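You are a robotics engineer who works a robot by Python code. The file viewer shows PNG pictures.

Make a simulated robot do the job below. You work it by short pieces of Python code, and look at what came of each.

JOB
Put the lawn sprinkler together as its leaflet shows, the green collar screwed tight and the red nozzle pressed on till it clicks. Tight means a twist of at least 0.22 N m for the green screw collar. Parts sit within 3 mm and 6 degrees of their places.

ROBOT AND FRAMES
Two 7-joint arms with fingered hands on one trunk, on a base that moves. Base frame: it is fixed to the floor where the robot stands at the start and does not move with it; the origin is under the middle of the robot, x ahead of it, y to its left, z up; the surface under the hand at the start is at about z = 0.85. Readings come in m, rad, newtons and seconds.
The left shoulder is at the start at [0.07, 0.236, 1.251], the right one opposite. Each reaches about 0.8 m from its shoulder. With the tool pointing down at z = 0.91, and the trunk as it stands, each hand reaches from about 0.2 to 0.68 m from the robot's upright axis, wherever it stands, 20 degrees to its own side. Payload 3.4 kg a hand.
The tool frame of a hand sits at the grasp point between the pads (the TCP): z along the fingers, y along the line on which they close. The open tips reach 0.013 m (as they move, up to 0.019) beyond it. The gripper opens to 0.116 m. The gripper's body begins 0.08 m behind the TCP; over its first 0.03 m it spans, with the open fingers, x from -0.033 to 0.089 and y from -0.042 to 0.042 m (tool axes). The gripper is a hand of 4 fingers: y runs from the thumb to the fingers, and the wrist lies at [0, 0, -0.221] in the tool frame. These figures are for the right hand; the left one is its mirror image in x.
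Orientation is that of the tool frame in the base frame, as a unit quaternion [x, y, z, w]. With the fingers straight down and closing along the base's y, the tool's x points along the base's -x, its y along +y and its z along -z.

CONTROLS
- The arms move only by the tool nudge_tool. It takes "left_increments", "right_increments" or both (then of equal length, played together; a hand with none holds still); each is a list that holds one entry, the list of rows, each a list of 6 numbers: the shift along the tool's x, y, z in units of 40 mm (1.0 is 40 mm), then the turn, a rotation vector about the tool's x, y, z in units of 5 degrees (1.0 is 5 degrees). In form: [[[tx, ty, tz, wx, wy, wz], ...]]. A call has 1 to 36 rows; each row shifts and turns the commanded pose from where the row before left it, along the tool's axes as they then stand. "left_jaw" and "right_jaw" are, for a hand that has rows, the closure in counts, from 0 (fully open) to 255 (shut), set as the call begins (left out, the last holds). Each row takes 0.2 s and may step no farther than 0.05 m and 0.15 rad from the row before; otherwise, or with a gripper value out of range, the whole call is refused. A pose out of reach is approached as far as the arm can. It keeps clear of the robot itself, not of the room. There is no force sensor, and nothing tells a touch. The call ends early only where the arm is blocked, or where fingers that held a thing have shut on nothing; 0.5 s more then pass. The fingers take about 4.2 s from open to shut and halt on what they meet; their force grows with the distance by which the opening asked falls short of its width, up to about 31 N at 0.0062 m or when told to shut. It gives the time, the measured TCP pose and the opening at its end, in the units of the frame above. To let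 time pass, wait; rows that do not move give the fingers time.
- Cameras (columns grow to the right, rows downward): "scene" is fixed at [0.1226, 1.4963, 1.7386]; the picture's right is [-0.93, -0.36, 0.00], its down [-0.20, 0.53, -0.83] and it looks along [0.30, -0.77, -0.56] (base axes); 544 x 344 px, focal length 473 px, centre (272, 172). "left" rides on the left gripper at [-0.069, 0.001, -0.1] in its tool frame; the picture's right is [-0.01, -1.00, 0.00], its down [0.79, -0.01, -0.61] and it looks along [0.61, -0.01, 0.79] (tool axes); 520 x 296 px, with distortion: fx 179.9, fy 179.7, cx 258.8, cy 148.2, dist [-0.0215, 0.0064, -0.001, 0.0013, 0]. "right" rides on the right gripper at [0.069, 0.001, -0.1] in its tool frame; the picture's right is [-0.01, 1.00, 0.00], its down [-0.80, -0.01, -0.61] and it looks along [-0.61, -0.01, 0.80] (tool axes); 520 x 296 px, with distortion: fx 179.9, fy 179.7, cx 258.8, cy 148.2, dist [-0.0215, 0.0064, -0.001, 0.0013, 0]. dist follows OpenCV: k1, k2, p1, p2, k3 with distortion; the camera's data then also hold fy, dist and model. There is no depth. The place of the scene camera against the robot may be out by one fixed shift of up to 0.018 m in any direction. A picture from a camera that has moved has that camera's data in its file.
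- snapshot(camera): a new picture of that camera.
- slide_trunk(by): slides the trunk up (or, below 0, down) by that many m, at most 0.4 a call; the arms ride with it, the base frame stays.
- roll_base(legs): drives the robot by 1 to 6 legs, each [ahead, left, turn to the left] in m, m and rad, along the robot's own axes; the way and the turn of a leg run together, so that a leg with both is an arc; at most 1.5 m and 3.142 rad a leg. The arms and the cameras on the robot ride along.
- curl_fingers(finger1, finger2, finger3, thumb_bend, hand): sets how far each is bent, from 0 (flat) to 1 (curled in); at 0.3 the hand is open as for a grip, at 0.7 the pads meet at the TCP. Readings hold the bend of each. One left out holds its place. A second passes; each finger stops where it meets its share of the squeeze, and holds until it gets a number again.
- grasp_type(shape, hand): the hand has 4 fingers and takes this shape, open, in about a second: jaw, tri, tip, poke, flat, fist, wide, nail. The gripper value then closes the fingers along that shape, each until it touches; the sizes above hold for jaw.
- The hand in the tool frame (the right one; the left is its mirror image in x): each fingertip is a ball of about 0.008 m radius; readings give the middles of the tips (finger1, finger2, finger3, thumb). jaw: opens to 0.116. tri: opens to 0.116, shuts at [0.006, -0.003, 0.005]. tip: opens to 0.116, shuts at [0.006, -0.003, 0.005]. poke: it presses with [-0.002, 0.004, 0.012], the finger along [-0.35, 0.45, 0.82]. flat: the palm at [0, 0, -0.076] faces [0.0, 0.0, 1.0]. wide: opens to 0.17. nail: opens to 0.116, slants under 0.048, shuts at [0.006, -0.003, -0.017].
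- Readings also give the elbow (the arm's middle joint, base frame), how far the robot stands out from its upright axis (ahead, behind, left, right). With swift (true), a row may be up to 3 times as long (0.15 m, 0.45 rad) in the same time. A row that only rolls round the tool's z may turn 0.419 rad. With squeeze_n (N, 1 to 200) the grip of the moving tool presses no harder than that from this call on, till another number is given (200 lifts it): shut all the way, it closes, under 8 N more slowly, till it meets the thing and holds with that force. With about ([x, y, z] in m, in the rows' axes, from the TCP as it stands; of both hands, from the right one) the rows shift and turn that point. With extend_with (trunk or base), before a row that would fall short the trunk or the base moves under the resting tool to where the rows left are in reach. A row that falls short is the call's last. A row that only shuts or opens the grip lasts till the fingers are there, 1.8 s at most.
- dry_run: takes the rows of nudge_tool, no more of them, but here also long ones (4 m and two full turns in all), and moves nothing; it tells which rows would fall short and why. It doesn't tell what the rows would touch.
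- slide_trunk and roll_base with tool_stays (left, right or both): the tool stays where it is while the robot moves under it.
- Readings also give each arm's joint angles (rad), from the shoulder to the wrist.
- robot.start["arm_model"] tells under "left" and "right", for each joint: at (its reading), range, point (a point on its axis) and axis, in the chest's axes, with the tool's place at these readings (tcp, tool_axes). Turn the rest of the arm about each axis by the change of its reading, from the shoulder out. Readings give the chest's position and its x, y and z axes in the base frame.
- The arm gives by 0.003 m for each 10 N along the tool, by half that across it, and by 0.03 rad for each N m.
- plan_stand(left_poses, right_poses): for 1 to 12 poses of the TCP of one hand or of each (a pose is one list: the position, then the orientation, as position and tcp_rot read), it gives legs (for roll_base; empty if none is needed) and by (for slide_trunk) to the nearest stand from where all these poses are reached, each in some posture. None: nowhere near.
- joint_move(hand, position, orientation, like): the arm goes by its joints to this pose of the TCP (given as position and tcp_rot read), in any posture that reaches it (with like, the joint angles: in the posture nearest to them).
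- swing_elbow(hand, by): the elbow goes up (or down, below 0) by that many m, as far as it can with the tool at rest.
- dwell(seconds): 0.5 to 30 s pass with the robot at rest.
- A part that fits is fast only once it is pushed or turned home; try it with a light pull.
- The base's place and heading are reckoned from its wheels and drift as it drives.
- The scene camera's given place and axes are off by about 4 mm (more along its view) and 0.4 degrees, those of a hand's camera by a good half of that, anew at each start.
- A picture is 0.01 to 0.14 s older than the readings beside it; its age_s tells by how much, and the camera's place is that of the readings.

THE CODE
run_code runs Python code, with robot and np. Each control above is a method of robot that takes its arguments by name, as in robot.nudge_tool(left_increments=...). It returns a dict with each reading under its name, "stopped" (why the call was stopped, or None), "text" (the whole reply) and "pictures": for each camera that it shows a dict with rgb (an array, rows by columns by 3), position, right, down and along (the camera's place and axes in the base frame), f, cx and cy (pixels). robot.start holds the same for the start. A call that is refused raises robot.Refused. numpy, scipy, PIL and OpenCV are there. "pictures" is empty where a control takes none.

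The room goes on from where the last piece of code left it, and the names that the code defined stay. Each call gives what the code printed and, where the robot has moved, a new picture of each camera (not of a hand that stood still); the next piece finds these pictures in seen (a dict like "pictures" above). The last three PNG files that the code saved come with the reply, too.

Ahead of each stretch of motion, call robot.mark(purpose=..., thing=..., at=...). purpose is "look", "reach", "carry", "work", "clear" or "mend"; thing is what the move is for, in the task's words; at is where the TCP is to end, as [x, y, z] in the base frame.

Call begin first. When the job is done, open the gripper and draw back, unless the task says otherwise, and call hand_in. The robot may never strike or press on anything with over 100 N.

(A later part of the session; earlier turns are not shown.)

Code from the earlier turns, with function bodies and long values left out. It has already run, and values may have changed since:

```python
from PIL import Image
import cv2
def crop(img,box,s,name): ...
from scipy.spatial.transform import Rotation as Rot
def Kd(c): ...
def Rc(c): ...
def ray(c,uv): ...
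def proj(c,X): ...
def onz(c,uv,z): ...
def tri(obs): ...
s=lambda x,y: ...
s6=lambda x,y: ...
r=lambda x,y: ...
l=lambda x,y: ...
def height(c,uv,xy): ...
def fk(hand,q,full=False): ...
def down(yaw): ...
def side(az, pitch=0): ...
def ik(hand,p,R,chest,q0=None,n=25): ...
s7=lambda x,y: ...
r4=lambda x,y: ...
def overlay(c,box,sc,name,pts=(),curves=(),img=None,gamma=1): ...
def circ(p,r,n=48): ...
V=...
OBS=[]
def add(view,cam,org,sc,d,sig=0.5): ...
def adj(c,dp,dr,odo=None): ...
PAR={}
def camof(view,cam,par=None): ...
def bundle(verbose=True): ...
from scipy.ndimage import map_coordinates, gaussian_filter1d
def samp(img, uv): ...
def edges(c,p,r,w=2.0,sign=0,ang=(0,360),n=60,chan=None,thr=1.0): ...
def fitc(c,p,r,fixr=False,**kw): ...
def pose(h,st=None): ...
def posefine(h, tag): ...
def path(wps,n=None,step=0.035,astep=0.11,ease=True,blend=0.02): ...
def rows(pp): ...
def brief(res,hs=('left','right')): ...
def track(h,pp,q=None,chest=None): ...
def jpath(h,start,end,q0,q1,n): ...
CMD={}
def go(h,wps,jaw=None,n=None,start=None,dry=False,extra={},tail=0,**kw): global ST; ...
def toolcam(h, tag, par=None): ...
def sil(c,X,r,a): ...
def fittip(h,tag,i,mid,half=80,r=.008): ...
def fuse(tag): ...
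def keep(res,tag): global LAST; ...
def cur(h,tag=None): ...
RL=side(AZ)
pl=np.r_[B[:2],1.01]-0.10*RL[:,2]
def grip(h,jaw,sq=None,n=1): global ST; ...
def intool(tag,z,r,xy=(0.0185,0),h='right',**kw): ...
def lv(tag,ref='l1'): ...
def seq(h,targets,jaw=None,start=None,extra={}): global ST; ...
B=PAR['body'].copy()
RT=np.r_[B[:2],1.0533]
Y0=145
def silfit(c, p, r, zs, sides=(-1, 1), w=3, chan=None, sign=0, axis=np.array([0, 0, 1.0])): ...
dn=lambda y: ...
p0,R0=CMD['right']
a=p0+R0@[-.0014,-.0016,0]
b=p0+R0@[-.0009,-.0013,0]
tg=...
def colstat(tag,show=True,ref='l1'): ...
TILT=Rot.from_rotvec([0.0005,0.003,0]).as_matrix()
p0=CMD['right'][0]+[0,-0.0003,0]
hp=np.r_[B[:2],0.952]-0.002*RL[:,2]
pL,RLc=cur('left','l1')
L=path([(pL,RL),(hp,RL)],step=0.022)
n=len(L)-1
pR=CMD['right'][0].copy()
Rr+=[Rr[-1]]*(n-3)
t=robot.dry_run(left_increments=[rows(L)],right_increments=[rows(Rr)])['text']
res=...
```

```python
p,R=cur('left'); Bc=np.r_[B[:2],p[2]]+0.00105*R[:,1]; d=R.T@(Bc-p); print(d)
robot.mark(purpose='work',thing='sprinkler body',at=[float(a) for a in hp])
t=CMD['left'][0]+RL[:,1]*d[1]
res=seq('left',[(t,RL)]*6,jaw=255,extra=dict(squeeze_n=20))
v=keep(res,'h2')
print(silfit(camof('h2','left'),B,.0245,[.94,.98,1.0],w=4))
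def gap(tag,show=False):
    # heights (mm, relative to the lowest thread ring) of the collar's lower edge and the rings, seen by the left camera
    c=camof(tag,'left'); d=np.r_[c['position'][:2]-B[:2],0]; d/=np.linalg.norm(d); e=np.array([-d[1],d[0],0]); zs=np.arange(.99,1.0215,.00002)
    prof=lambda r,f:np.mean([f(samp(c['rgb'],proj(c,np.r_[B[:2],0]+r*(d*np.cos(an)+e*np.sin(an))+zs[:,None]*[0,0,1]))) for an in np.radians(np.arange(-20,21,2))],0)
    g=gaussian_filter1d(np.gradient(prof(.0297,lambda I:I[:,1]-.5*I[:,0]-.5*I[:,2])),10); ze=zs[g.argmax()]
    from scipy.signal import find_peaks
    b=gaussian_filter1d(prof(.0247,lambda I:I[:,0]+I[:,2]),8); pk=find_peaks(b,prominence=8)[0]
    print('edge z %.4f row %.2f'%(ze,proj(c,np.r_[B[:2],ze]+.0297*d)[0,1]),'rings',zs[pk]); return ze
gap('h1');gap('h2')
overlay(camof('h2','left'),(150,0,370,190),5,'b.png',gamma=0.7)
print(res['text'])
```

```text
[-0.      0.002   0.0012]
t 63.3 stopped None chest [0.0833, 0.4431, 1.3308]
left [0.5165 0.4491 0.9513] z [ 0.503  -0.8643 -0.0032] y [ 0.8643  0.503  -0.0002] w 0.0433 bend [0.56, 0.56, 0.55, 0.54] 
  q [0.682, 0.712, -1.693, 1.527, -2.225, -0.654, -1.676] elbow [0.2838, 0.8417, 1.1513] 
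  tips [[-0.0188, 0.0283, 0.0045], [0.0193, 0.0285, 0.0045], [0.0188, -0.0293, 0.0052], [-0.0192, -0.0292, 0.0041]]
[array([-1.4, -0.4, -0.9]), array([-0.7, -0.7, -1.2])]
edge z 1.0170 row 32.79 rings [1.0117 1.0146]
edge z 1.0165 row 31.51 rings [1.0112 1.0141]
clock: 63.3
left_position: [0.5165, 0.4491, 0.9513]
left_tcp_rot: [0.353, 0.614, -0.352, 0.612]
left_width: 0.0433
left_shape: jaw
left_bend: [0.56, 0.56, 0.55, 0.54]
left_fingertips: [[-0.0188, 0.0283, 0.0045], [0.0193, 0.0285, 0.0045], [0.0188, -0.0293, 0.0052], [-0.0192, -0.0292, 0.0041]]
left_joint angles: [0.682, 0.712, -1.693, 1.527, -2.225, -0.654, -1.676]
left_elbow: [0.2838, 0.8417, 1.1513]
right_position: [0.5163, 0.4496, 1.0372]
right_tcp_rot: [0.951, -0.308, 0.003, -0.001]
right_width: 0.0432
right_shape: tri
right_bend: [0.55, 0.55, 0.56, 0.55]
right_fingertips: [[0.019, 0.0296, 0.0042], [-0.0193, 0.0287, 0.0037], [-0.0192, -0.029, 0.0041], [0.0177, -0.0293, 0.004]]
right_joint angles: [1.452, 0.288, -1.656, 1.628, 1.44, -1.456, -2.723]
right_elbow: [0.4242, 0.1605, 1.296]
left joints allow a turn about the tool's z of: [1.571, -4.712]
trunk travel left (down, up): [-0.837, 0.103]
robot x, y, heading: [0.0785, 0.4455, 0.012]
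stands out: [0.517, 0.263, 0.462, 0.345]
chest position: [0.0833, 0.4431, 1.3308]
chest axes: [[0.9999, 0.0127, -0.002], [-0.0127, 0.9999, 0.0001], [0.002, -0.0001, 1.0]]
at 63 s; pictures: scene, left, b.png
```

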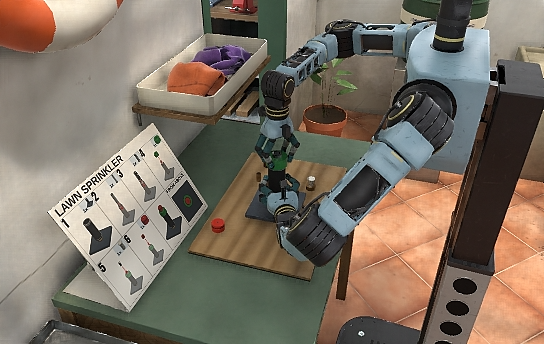

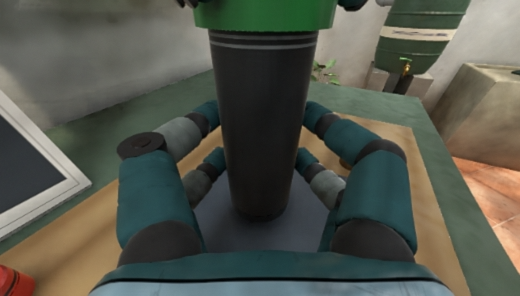

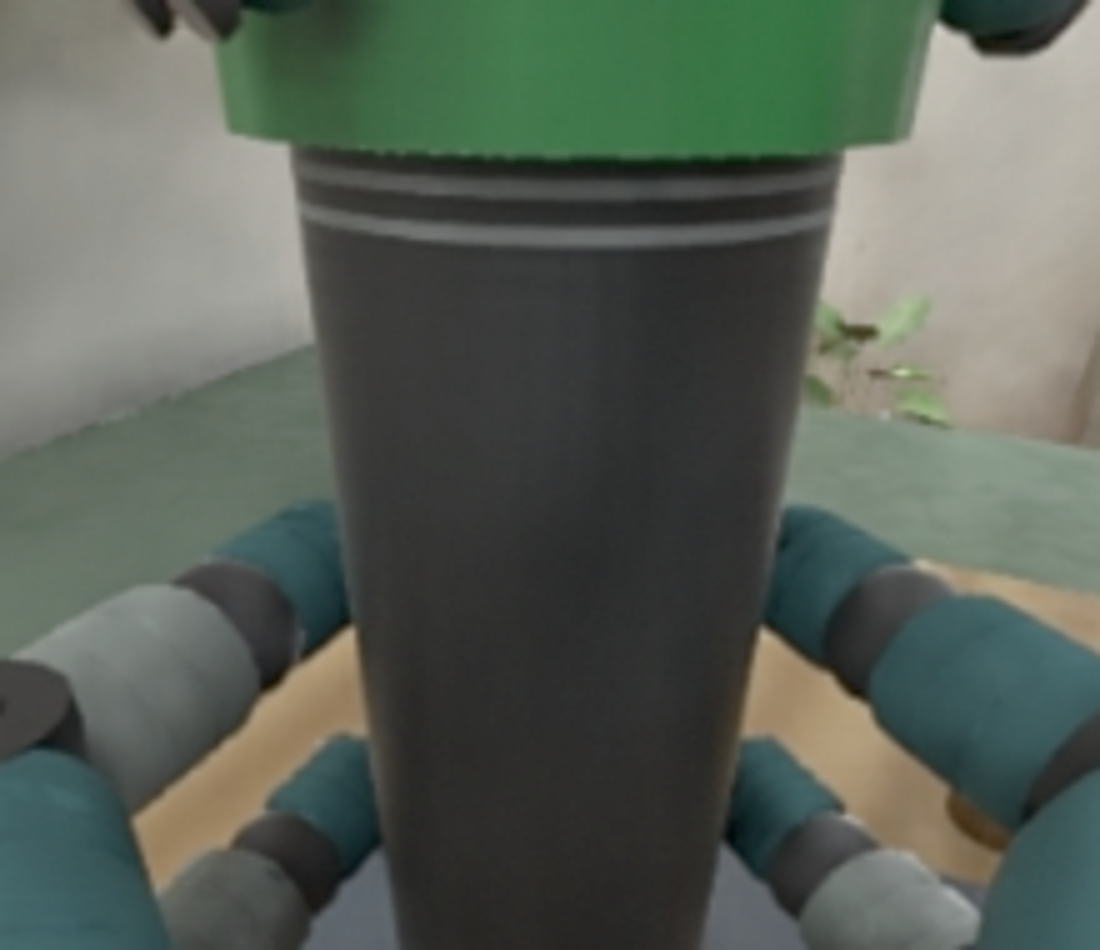

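```python
Y1=-170
AX=CMD['right'][0]+CMD['right'][1]@[.0002,.0004,0]; print(AX)
def turn(y0,y1,dz,rate=20,jaw=None,off=(.0002,.0004,0),extra={}):
    n=int(np.ceil(abs(y1-y0)/rate+1.3)); w=np.ones(n); w[0]=w[-1]=.45; w[1]=w[-2]=.9; s=np.cumsum(w)/w.sum()
    p0,R0=CMD['right']; c0=p0+R0@off; c1=np.r_[AX[:2],c0[2]+dz]
    return seq('right',[(c0+(c1-c0)*t-dn(y0+(y1-y0)*t)@off,dn(y0+(y1-y0)*t)) for t in s],jaw=jaw,extra=extra)
def st2(tag):
    f=intool(tag,-0.008,.0295,xy=(0,0),sign=-1,chan=[-1,1,0],w=3); p,R=cur('right',tag)
    print('collar in tool',f,'tcp',p,'cmd',CMD['right'][0],'lag',Rot.from_matrix(R.T@CMD['right'][1]).as_rotvec()); gap(tag)
    print('left',cur('left',tag)[0],ST['left_fingertips'],ST['left_joint angles'])
robot.mark(purpose='work',thing='green collar',at=[0.516,0.45,1.03])
res=turn(Y0,Y1,-0.0015)
v=keep(res,'t1'); st2('t1')
```

```text
[0.5162 0.4507 1.0335]
t 67.5 stopped None chest [0.0852, 0.4439, 1.3307]
right [0.5148 0.4499 1.0347] z [ 0.0018  0.0022 -1.    ] y [ 0.1695 -0.9855 -0.0018] w 0.0436 bend [0.55, 0.56, 0.55, 0.55] 
  q [1.15, 0.271, -1.33, 1.632, 1.168, -1.702, 2.697] elbow [0.4062, 0.1626, 1.2242] 
  tips [[0.019, 0.0296, 0.0042], [-0.0193, 0.0287, 0.0037], [-0.0192, -0.029, 0.0041], [0.0177, -0.0293, 0.004]]
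collar in tool (array([-0.0002, -0.0002, -0.008 ]), np.float64(0.02986), 51, 0.21) tcp [0.5149 0.4504 1.0342] cmd [0.516  0.4511 1.032 ] lag [-0.0004 -0.0053 -0.0045]
edge z 1.0140 row 40.86 rings [1.0112 1.0139]
left [0.5167 0.4494 0.9518] [[-0.0188, 0.0283, 0.0045], [0.0193, 0.0285, 0.0045], [0.0188, -0.0293, 0.0052], [-0.0192, -0.0292, 0.0041]] [0.679, 0.714, -1.689, 1.531, -2.222, -0.651, -1.682]
at 67 s; pictures: scene, right, left
```

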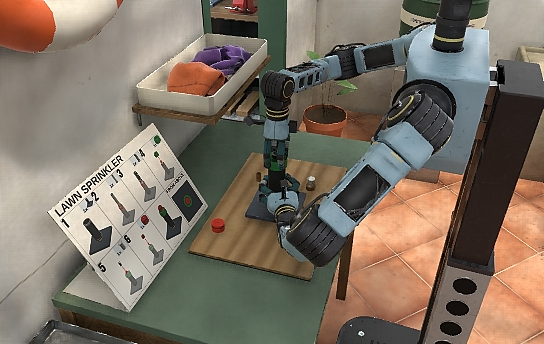

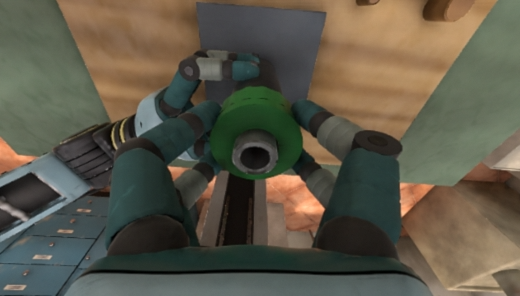

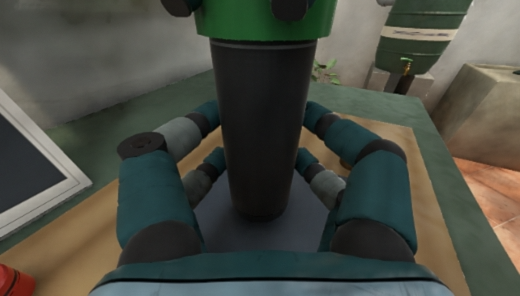

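```python
def stroke(tag,up=0.0,dz=-0.0026,y1=Y1):
    grip('right',122)
    turn(Y1,Y0,up,rate=23)
    grip('right',255,10)
    res=turn(Y0,y1,dz)
    v=keep(res,tag); st2(tag); return res
import io,contextlib
_brief=brief
def brief(res,hs=('left','right')):
    for h in hs: print('t',res['clock'],res['stopped'],h,res[h+'_position'],'w',res[h+'_width'],'q',res[h+'_joint angles'])
res=stroke('t2',up=0.0012); print(ST['right_fingertips'])
```

```text
t 69.4 None right [0.5155, 0.4496, 1.0324] w 0.0603 q [1.148, 0.269, -1.333, 1.628, 1.164, -1.7, 2.698]
t 73.0 None right [0.5169, 0.4522, 1.0343] w 0.0603 q [1.435, 0.288, -1.644, 1.623, 1.428, -1.459, -2.735]
t 74.5 None right [0.5161, 0.4506, 1.0335] w 0.0431 q [1.433, 0.288, -1.644, 1.625, 1.428, -1.459, -2.731]
t 78.7 None right [0.5153, 0.4507, 1.0316] w 0.044 q [1.147, 0.265, -1.333, 1.623, 1.166, -1.696, 2.7]
collar in tool (array([-0.0001,  0.0009, -0.008 ]), np.float64(0.03003), 51, 0.22) tcp [0.5153 0.4514 1.031 ] cmd [0.516  0.4511 1.0306] lag [-0.0038 -0.003  -0.0101]
edge z 1.0113 row 49.43 rings [1.011]
left [0.517  0.4496 0.9516] [[-0.0192, 0.0298, 0.0038], [0.0193, 0.0287, 0.0034], [0.0188, -0.0293, 0.0052], [-0.0192, -0.0292, 0.0041]] [0.679, 0.714, -1.691, 1.529, -2.224, -0.654, -1.677]
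[[0.0184, 0.0313, 0.0041], [-0.0193, 0.0304, 0.0042], [-0.0185, -0.0282, 0.0037], [0.019, -0.0278, 0.0041]]
at 79 s; pictures: scene, left
```

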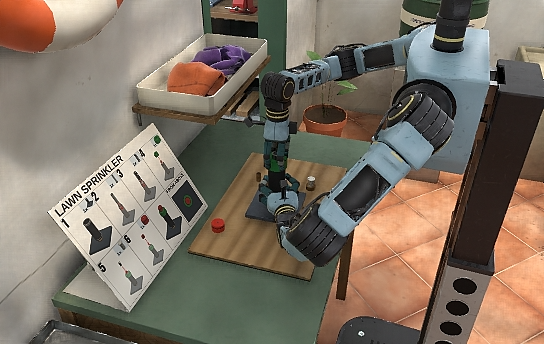

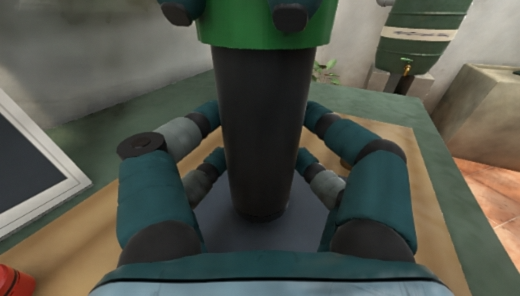

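```python
AX[:2]=[0.5159,0.4503]
grip('right',122); turn(Y1,Y0,0,rate=23); grip('right',255,10)
res=turn(Y0,-10,-0.0013); v=keep(res,'t3a'); st2('t3a'); print(ST['right_fingertips'])
```

```text
t 79.7 None right [0.5155, 0.4494, 1.0299] w 0.0611 q [1.145, 0.267, -1.335, 1.621, 1.164, -1.695, 2.698]
t 83.3 None right [0.516, 0.4503, 1.0303] w 0.0607 q [1.45, 0.288, -1.67, 1.625, 1.447, -1.44, -2.731]
t 84.5 None right [0.5161, 0.4505, 1.0299] w 0.044 q [1.45, 0.288, -1.672, 1.623, 1.445, -1.44, -2.728]
t 87.1 None right [0.5166, 0.4506, 1.0295] w 0.0437 q [1.332, 0.288, -1.545, 1.62, 1.335, -1.541, -0.04]
collar in tool (array([-0.001 , -0.0001, -0.008 ]), np.float64(0.03029), 56, 0.2) tcp [0.5165 0.4499 1.0284] cmd [0.516  0.4499 1.0293] lag [-0.0006  0.0033 -0.0093]
edge z 1.0101 row 53.53 rings [1.0097]
left [0.517  0.4496 0.9517] [[-0.0192, 0.0298, 0.0038], [0.0193, 0.0287, 0.0034], [0.0188, -0.0293, 0.0052], [-0.0188, -0.0292, 0.0045]] [0.679, 0.714, -1.691, 1.529, -2.224, -0.656, -1.677]
[[0.0188, 0.0301, 0.0051], [-0.0193, 0.0288, 0.0043], [-0.0194, -0.0294, 0.0056], [0.019, -0.0284, 0.0043]]
at 87 s; pictures: scene, right, left
```

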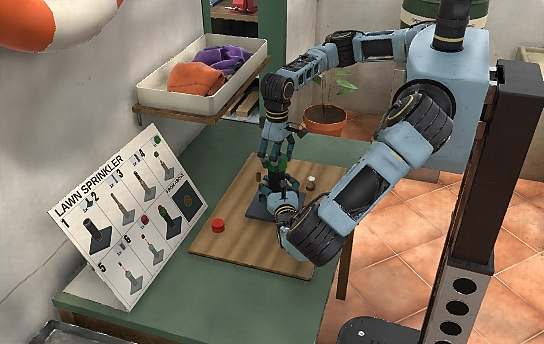

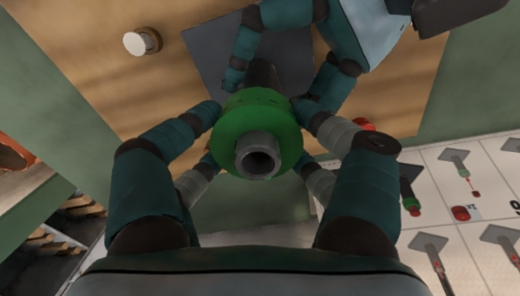

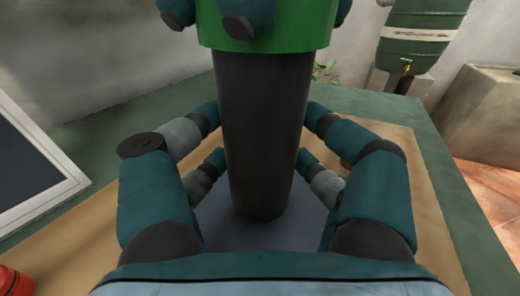

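```python
res=turn(-10,Y1,-0.0013); v=keep(res,'t3'); st2('t3'); print(ST['right_fingertips'])
```

```text
t 89.5 None right [0.5166, 0.4504, 1.0278] w 0.0435 q [1.161, 0.269, -1.356, 1.62, 1.178, -1.679, 2.705]
collar in tool (array([-0.0008,  0.    , -0.008 ]), np.float64(0.03012), 51, 0.18) tcp [0.5161 0.4508 1.0279] cmd [0.5156 0.4507 1.028 ] lag [-0.0011 -0.0014 -0.0107]
edge z 1.0088 row 57.70 rings [1.0083]
left [0.5172 0.4497 0.9517] [[-0.0195, 0.0284, 0.0041], [0.0193, 0.0287, 0.0034], [0.0188, -0.0293, 0.0052], [-0.0193, -0.0301, 0.0037]] [0.681, 0.714, -1.691, 1.531, -2.224, -0.654, -1.679]
[[0.0188, 0.0301, 0.0051], [-0.0193, 0.0288, 0.0043], [-0.0194, -0.0294, 0.0056], [0.019, -0.0284, 0.0043]]
at 90 s; pictures: scene, right, left
```

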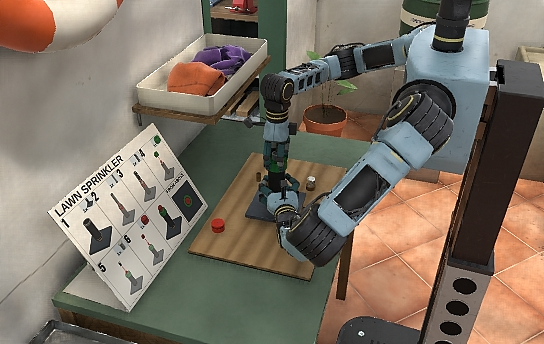

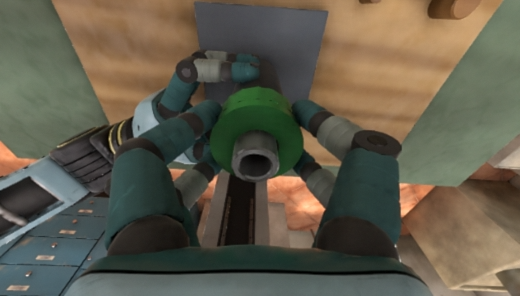

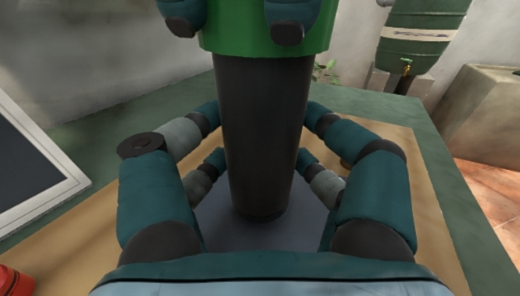

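```python
grip('right',122); turn(Y1,Y0,0,rate=23); grip('right',255,10)
res=turn(Y0,-30,-0.0014); v=keep(res,'t4a'); st2('t4a'); print(ST['right_fingertips'])
```

```text
t 90.6 None right [0.5168, 0.4517, 1.0287] w 0.0605 q [1.162, 0.269, -1.356, 1.618, 1.18, -1.681, 2.705]
t 94.1 None right [0.5173, 0.4515, 1.0285] w 0.0604 q [1.445, 0.286, -1.67, 1.623, 1.436, -1.438, -2.73]
t 95.6 None right [0.5181, 0.4502, 1.0278] w 0.0434 q [1.445, 0.286, -1.67, 1.623, 1.436, -1.438, -2.728]
t 98.3 None right [0.5157, 0.45, 1.0279] w 0.0434 q [1.319, 0.284, -1.534, 1.616, 1.325, -1.552, 0.291]
collar in tool (array([-0.0008,  0.0001, -0.008 ]), np.float64(0.0299), 53, 0.23) tcp [0.5149 0.4502 1.0271] cmd [0.5159 0.4499 1.0266] lag [-0.0018  0.0044  0.0038]
edge z 1.0077 row 62.12 rings [1.0071]
left [0.5169 0.4492 0.952 ] [[-0.0191, 0.0291, 0.0043], [0.0193, 0.0287, 0.0034], [0.0188, -0.0293, 0.0052], [-0.0193, -0.0288, 0.0038]] [0.679, 0.716, -1.689, 1.532, -2.222, -0.654, -1.679]
[[0.019, 0.0294, 0.0038], [-0.018, 0.0298, 0.0047], [-0.0193, -0.0293, 0.0046], [0.0195, -0.0291, 0.004]]
at 98 s; pictures: scene, right, left
```

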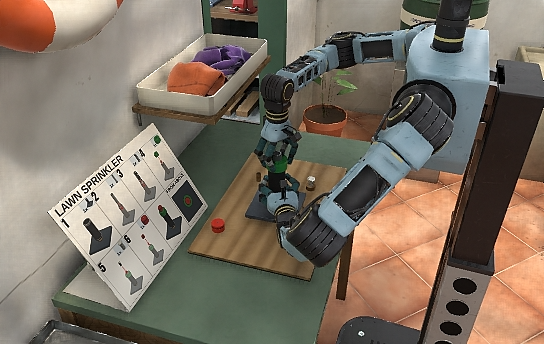

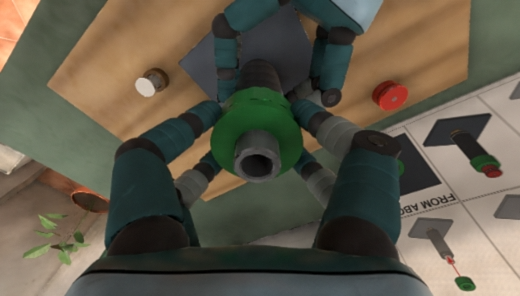

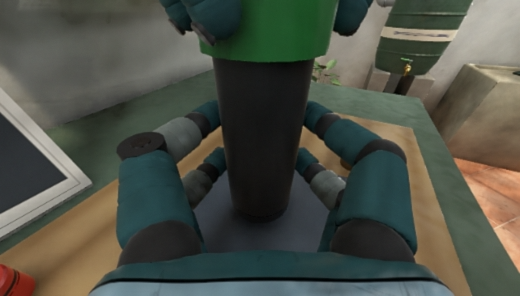

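```python
res=turn(-30,-45,-0.0001,rate=5); v=keep(res,'t4b'); st2('t4b'); print(ST['right_fingertips'])
def strip(tags,cam,box,sc,name,ch=1):
    ims=[]
    for t in tags:
        a=V[t][cam]['rgb'][box[1]:box[3],box[0]:box[2]]; a=cv2.resize(a,None,fx=sc,fy=sc,interpolation=cv2.INTER_CUBIC); ims.append(np.clip(a.astype(float)*2,0,255).astype(np.uint8))
    Image.fromarray(np.vstack(ims)).save(name)
strip(['t3','t4a','t4b'],'right',(200,75,315,120),9,'a.png')
strip(['t3','t4a','t4b'],'left',(150,0,380,80),5,'b.png')
for t in ('h2','t1','t2','t3a','t3','t4a','t4b'): print(t,Rot.from_matrix(V[t]['left_pose'][1]@RL.T).as_rotvec())
```

```text
t 99.7 None right [0.5156, 0.45, 1.0279] w 0.0434 q [1.309, 0.288, -1.527, 1.618, 1.318, -1.55, 0.522]
collar in tool (array([-0.0009,  0.0002, -0.008 ]), np.float64(0.02997), 54, 0.25) tcp [0.5148 0.4498 1.0272] cmd [0.5158 0.4499 1.0265] lag [0.0012 0.0004 0.0311]
edge z 1.0077 row 62.24 rings []
left [0.517  0.4493 0.952 ] [[-0.0191, 0.028, 0.0043], [0.0193, 0.0287, 0.0034], [0.0188, -0.0293, 0.0052], [-0.0193, -0.0288, 0.0038]] [0.679, 0.71, -1.691, 1.524, -2.224, -0.66, -1.677]
[[0.019, 0.0294, 0.0038], [-0.0195, 0.0308, 0.0052], [-0.0193, -0.0293, 0.0046], [0.0195, -0.0291, 0.004]]
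h2 [0.0013 0.002  0.002 ]
t1 [0.0006 0.0022 0.0027]
t2 [0.0002 0.0024 0.003 ]
t3a [-0.0006  0.0026  0.0033]
t3 [-0.0008  0.0014  0.0054]
t4a [-0.0015  0.0021  0.0037]
t4b [-0.0016  0.0011  0.0039]
at 100 s; pictures: scene, right, left, a.png, b.png
```

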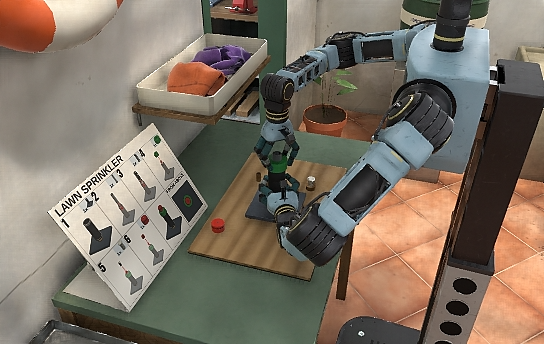

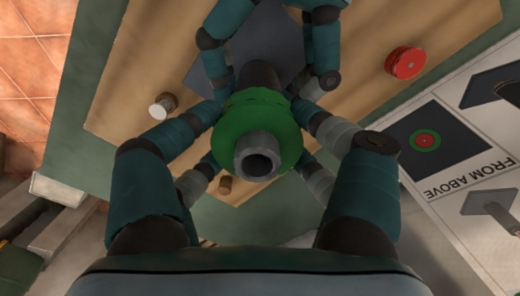

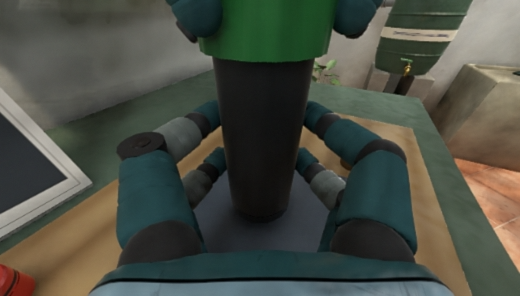

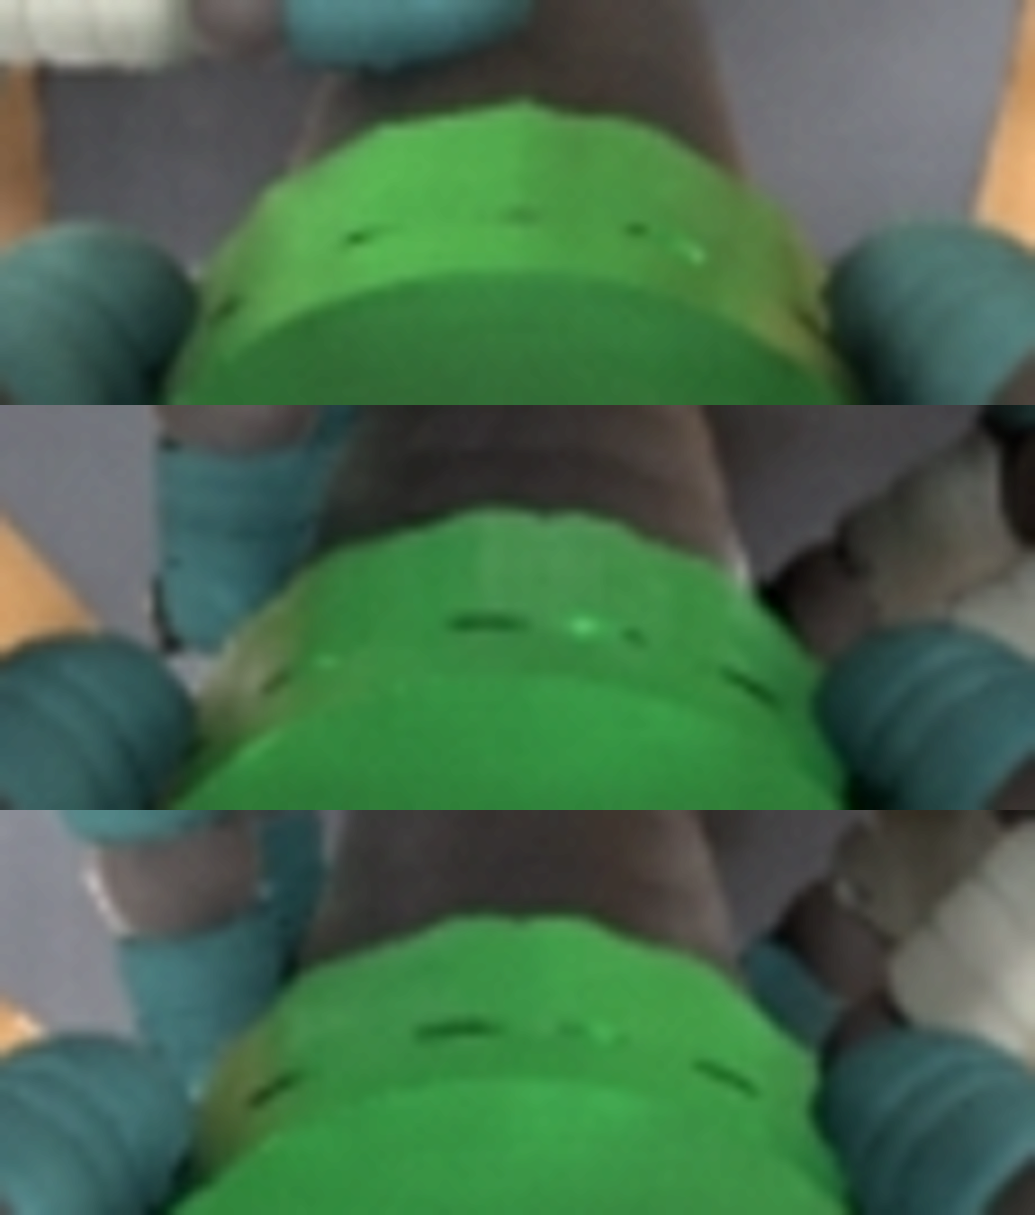

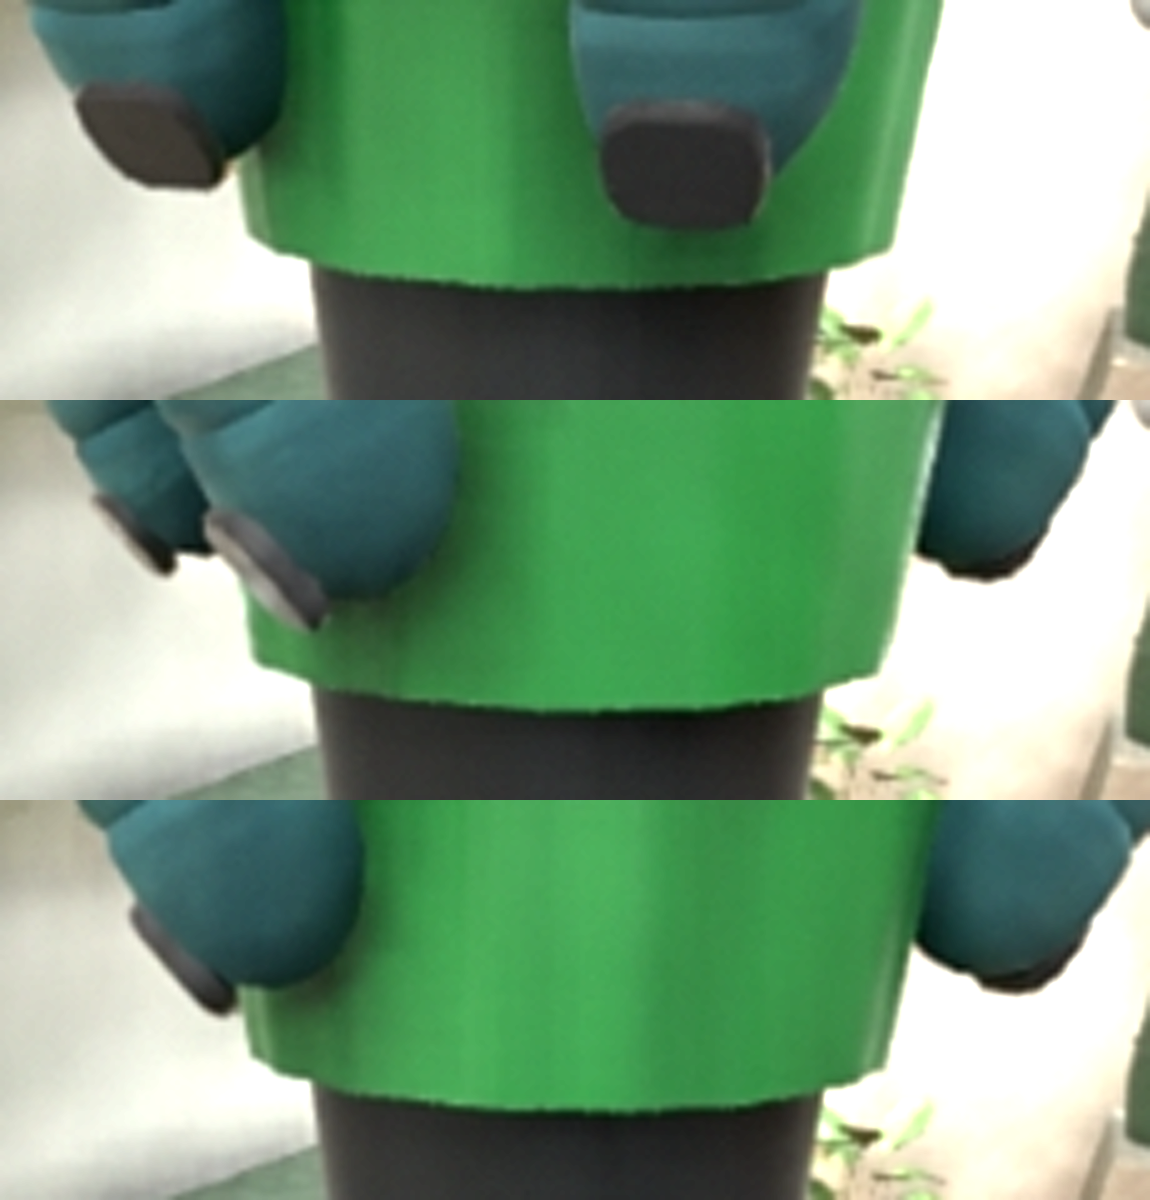

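```python
for t in ('c1','c2','c3','c4','s4','s5','t3a'):
    c=camof(t,'right'); f=fitc(c,PAR['filter'],.012,sign=-1,chan=[0,0,1],w=2.5); print(t,f)
    if t in('c3','s5','t3a'): OBS.append((t,'right','filter',proj(c,f[0]-[0,0,0])[0],0.6))
overlay(camof('c2','right'),(220,178,280,245),15,'a.png',[PAR['filter']],[circ(PAR['filter'],.012),circ(PAR['filter']-[0,0,.024],.008)])
overlay(lv('c3'),(305,120,345,165),22,'b.png',[PAR['filter']],[circ(PAR['filter'],.012),circ(PAR['filter']-[0,0,.024],.008)])
```

```text
c1 (array([0.4488, 0.3237, 0.9001]), np.float64(0.01217), 60, 0.17)
c2 (array([0.4494, 0.324 , 0.9001]), np.float64(0.01232), 60, 0.51)
c3 (array([0.4484, 0.3227, 0.9001]), np.float64(0.01196), 60, 0.16)
c4 (array([0.4497, 0.3222, 0.9001]), np.float64(0.01175), 60, 0.15)
s4 (array([0.4484, 0.3211, 0.9001]), np.float64(0.01223), 60, 0.16)
s5 (array([0.4491, 0.3212, 0.9001]), np.float64(0.01218), 60, 0.14)
t3a (array([0.4488, 0.3217, 0.9001]), np.float64(0.01191), 60, 0.13)
at 100 s; pictures: a.png, b.png
```

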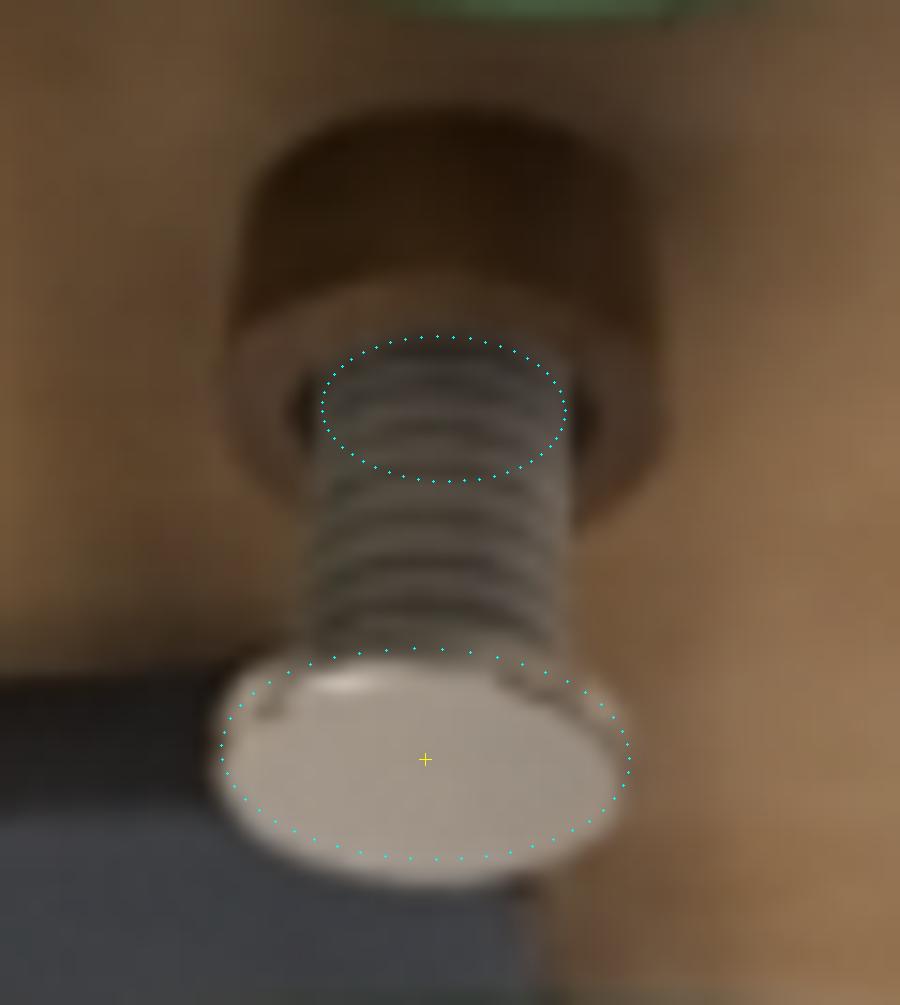

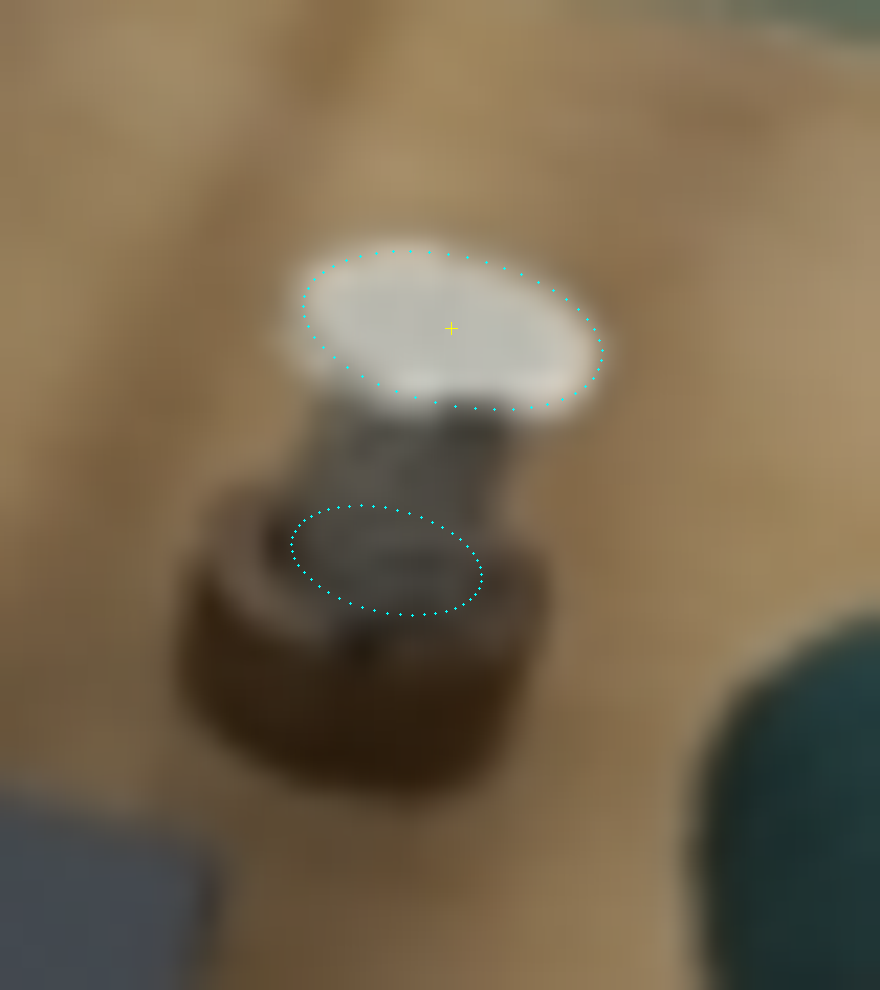

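```python
add('c2','right',(220,178),15,dict(filter=(422,783)),0.5); add('c1','right',(180,40),7,dict(filter=(482,1038)),0.5)
bundle(['filter','body','nozzle']); fp=PAR['filter'].copy()
def both(Lp,Rp,**kw):
    n=max(len(Lp),len(Rp)); Lp=Lp+[Lp[-1]]*(n-len(Lp)); Rp=Rp+[Rp[-1]]*(n-len(Rp))
    a=dict(left_increments=[rows(Lp)],right_increments=[rows(Rp)]); t=robot.dry_run(**a)['text']
    if 'fall short' in t: print(t); return None
    res=robot.nudge_tool(**a,**kw); CMD['left']=Lp[-1]; CMD['right']=Rp[-1]
    global ST
    ST={k:v for k,v in res.items() if k!='pictures'}; _brief(res); return res
p0=CMD['right'][0].copy(); ft=np.array([fp[0]+0.019+0.0006,fp[1],0.928])
robot.mark(purpose='clear',thing='green collar',at=[float(p0[0]),float(p0[1]),1.09])
res=both([CMD['left']]*2,[CMD['right']]*2,left_jaw=105,right_jaw=128)
pl2=np.r_[B[:2],1.012]-0.10*RL[:,2]
Lp=path([CMD['left'],(CMD['left'][0]-0.04*RL[:,2]+[0,0,0.008],RL),(pl2,RL)],step=0.02)
Rp=path([CMD['right'],(np.r_[p0[:2],1.09],dn(-40)),(np.r_[0.5*p0[:2]+0.5*ft[:2],1.085],dn(-25)),(np.r_[ft[:2],1.0],dn(-5)),(ft,dn(0))],blend=0.015)
robot.mark(purpose='reach',thing='filter',at=[float(ft[0]),float(ft[1]),0.9035])
res=both(Lp,Rp)
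v=keep(res,'f1')
c=camof('f1','right'); f=fitc(c,fp,.012,sign=-1,chan=[0,0,1],w=3); print(f,cur('right')[0],CMD['right'][0])
overlay(c,(200,40,320,170),8,'a.png',[],[circ(*f[:2])])
overlay(camof('f1','left'),(180,20,400,250),5,'b.png',[PAR[k] for k in('pl1','pl2','pl4','filter')],[circ(RT,.013)])
```

```text
res start scene stop [0.  0.9]
  res start right pl3 [-1.   0.4]
  res start right sbot [-0.7 -1.4]
  res start right sh [ 0.2 -0.7]
  res stand right sbot [ 1.2 -1.1]
  res stand right stop [0.6 0.9]
cost 33.92324847419094 140
filter [0.4488 0.3224 0.901 ] +- [0.4 0.6 0.7]
body [0.5153 0.4497 1.0214] +- [0.5 0.5 0.6]
nozzle [0.6343 0.5992 0.8871] +- [0.9 1.1 1.3]
t 101.3 stopped None chest [0.0848, 0.4448, 1.3319]
left [0.5155 0.4529 0.9518] z [ 0.5013 -0.8653 -0.0012] y [ 0.8653  0.5013 -0.0007] w 0.0674 bend [0.47, 0.47, 0.46, 0.47] 
  q [0.682, 0.714, -1.696, 1.525, -2.229, -0.658, -1.67] elbow [0.2871, 0.8407, 1.1548] 
  tips [[-0.0184, 0.0413, 0.0055], [0.0192, 0.0424, 0.004], [0.0184, -0.0435, 0.0044], [-0.0192, -0.0421, 0.0041]]
right [0.5166 0.4513 1.0273] z [-0.0003  0.0045 -1.    ] y [0.7106 0.7036 0.0029] w 0.0577 bend [0.5, 0.5, 0.5, 0.5] 
  q [1.306, 0.29, -1.524, 1.62, 1.314, -1.55, 0.559] elbow [0.4164, 0.1605, 1.2631] 
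  tips [[0.0189, 0.0371, 0.0041], [-0.0185, 0.0376, 0.005], [-0.0194, -0.0371, 0.0056], [0.0187, -0.037, 0.0039]]
t 104.1 stopped None chest [0.0843, 0.4437, 1.3297]
left [0.4638 0.5359 1.0124] z [ 0.4997 -0.8662 -0.0017] y [ 0.8662  0.4997 -0.0026] w 0.0674 bend [0.47, 0.47, 0.46, 0.47] 
  q [0.71, 1.138, -1.731, 1.92, -2.295, -0.679, -1.642] elbow [0.2354, 0.9164, 1.2211] 
  tips [[-0.0184, 0.0413, 0.0055], [0.0192, 0.0424, 0.004], [0.0184, -0.0435, 0.0044], [-0.0192, -0.0421, 0.0041]]
right [0.4672 0.3242 0.9283] z [ 0.004 -0.    -1.   ] y [0.01 1.   0.  ] w 0.0575 bend [0.5, 0.5, 0.5, 0.5] 
  q [1.14, 0.728, -1.672, 1.93, 1.117, -1.332, -0.274] elbow [0.3565, 0.0467, 1.2343] 
  tips [[0.0189, 0.0371, 0.0041], [-0.0185, 0.0376, 0.005], [-0.0194, -0.0371, 0.0056], [0.0187, -0.037, 0.0039]]
(array([0.4481, 0.323 , 0.901 ]), np.float64(0.01201), 60, 0.17) [0.4676 0.3243 0.9277] [0.4684 0.3224 0.928 ]
at 104 s; pictures: scene, right, left, a.png, b.png
```

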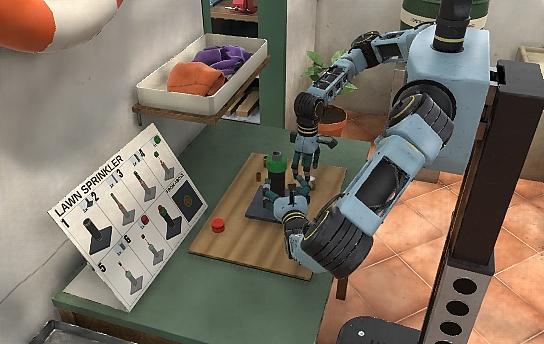

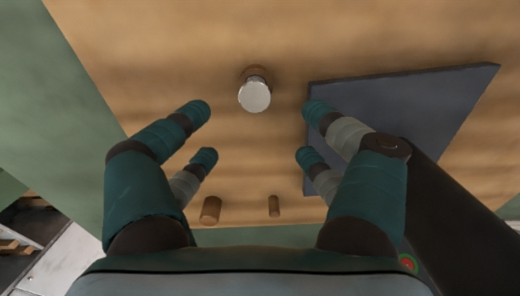

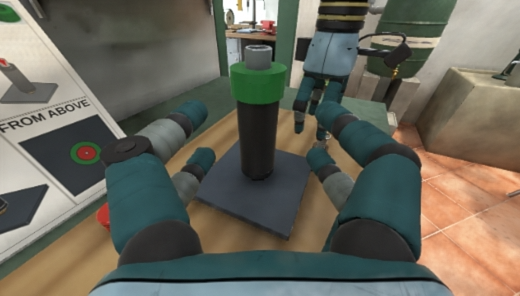

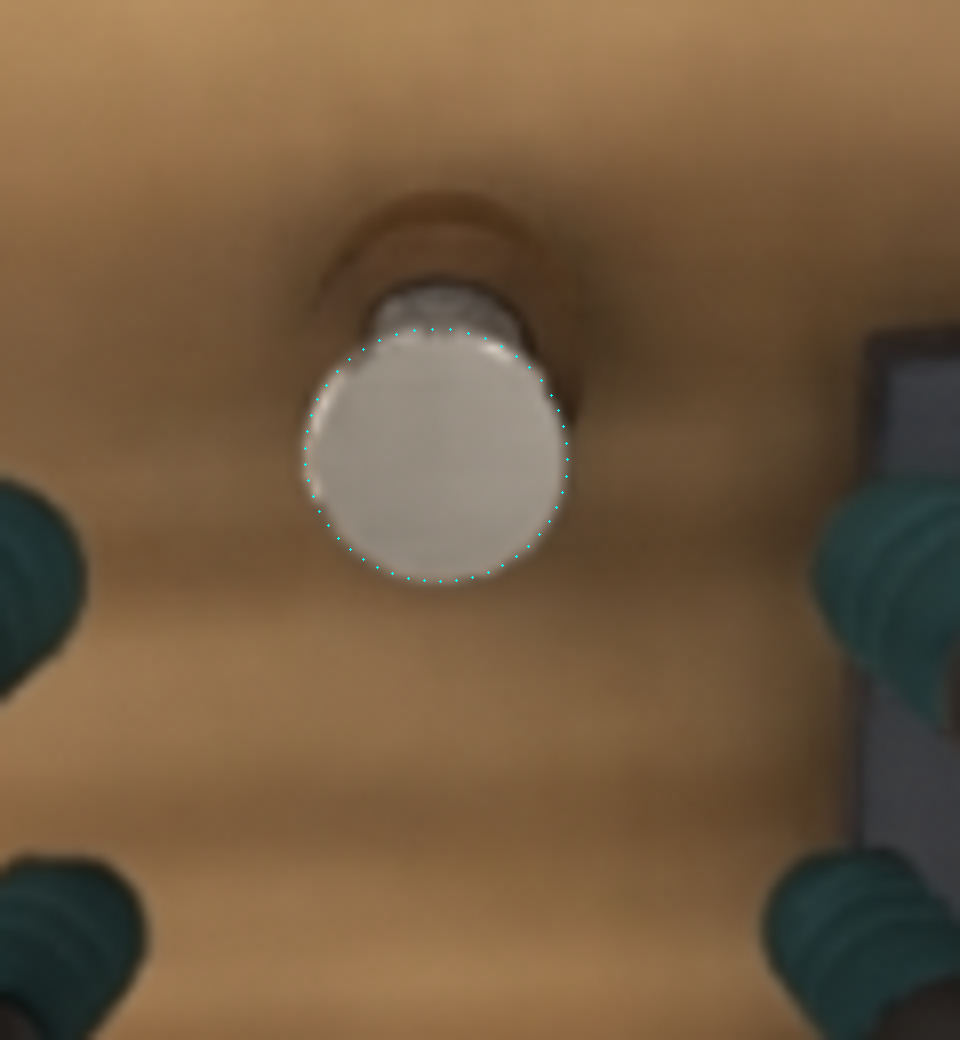

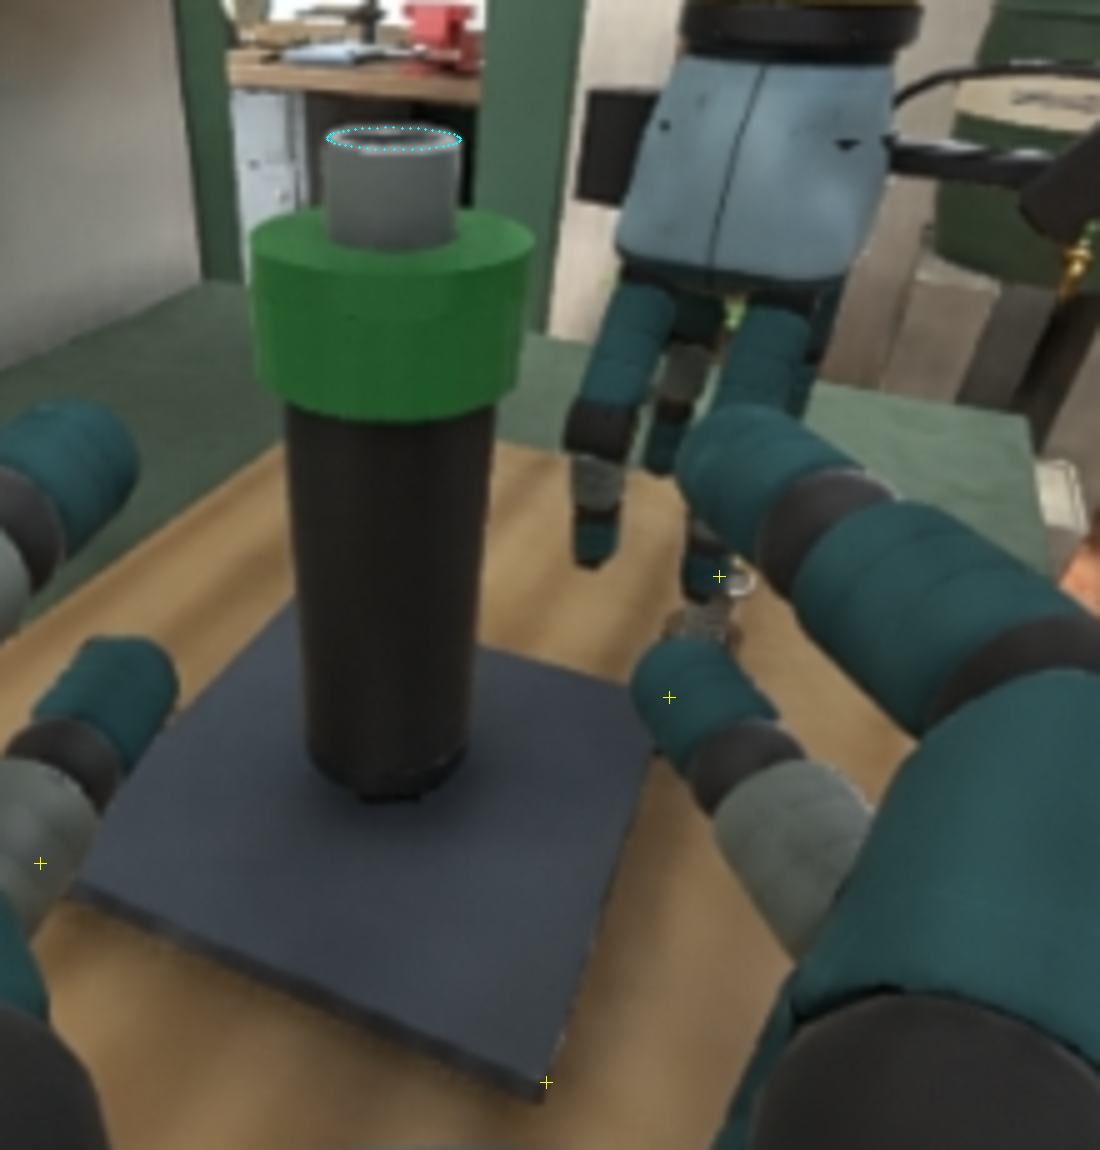

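```python
p,R=cur('right'); d=R.T@(f[0]-p)-[0.019,0,0.0025]; print(d)
g=CMD['right'][0]+R@d
res=go('right',[(g,dn(0))],start=CMD['right'],n=4,jaw=180)
v=keep(res,'f2')
for z in(0.001,0.0025,0.004): print(intool('f2',z,.012,xy=(0.019,0),sign=-1,chan=[0,0,1],w=3))
print(cur('right')[0],g,ST['right_fingertips'])
overlay(toolcam('right','f2'),(200,50,320,170),8,'a.png',ST['right_fingertips'],[circ([.019,0,.0025],.012)])
p,R=cur('right')
overlay(camof('f2','left'),(290,100,360,170),14,'b.png',np.array(ST['right_fingertips'])@R.T+p,[circ(fp,.012)],gamma=0.7)
```

```text
[ 0.0006 -0.0015  0.0241]
t 105.4 None right [0.4666, 0.3224, 0.9051] w 0.0316 q [1.115, 0.709, -1.714, 1.878, 1.084, -1.272, -0.278]
(array([ 0.0196, -0.0001,  0.001 ]), np.float64(0.01191), 59, 0.17)
(array([ 0.0189, -0.0002,  0.0025]), np.float64(0.01208), 59, 0.18)
(array([ 0.0182, -0.0002,  0.004 ]), np.float64(0.01225), 59, 0.18)
[0.4665 0.3218 0.9048] [0.4679 0.3209 0.9039] [[0.0189, 0.023, 0.004], [-0.0188, 0.0223, 0.0035], [-0.0185, -0.0225, 0.0039], [0.0188, -0.0244, 0.0039]]
at 105 s; pictures: scene, right, left, a.png, b.png
```

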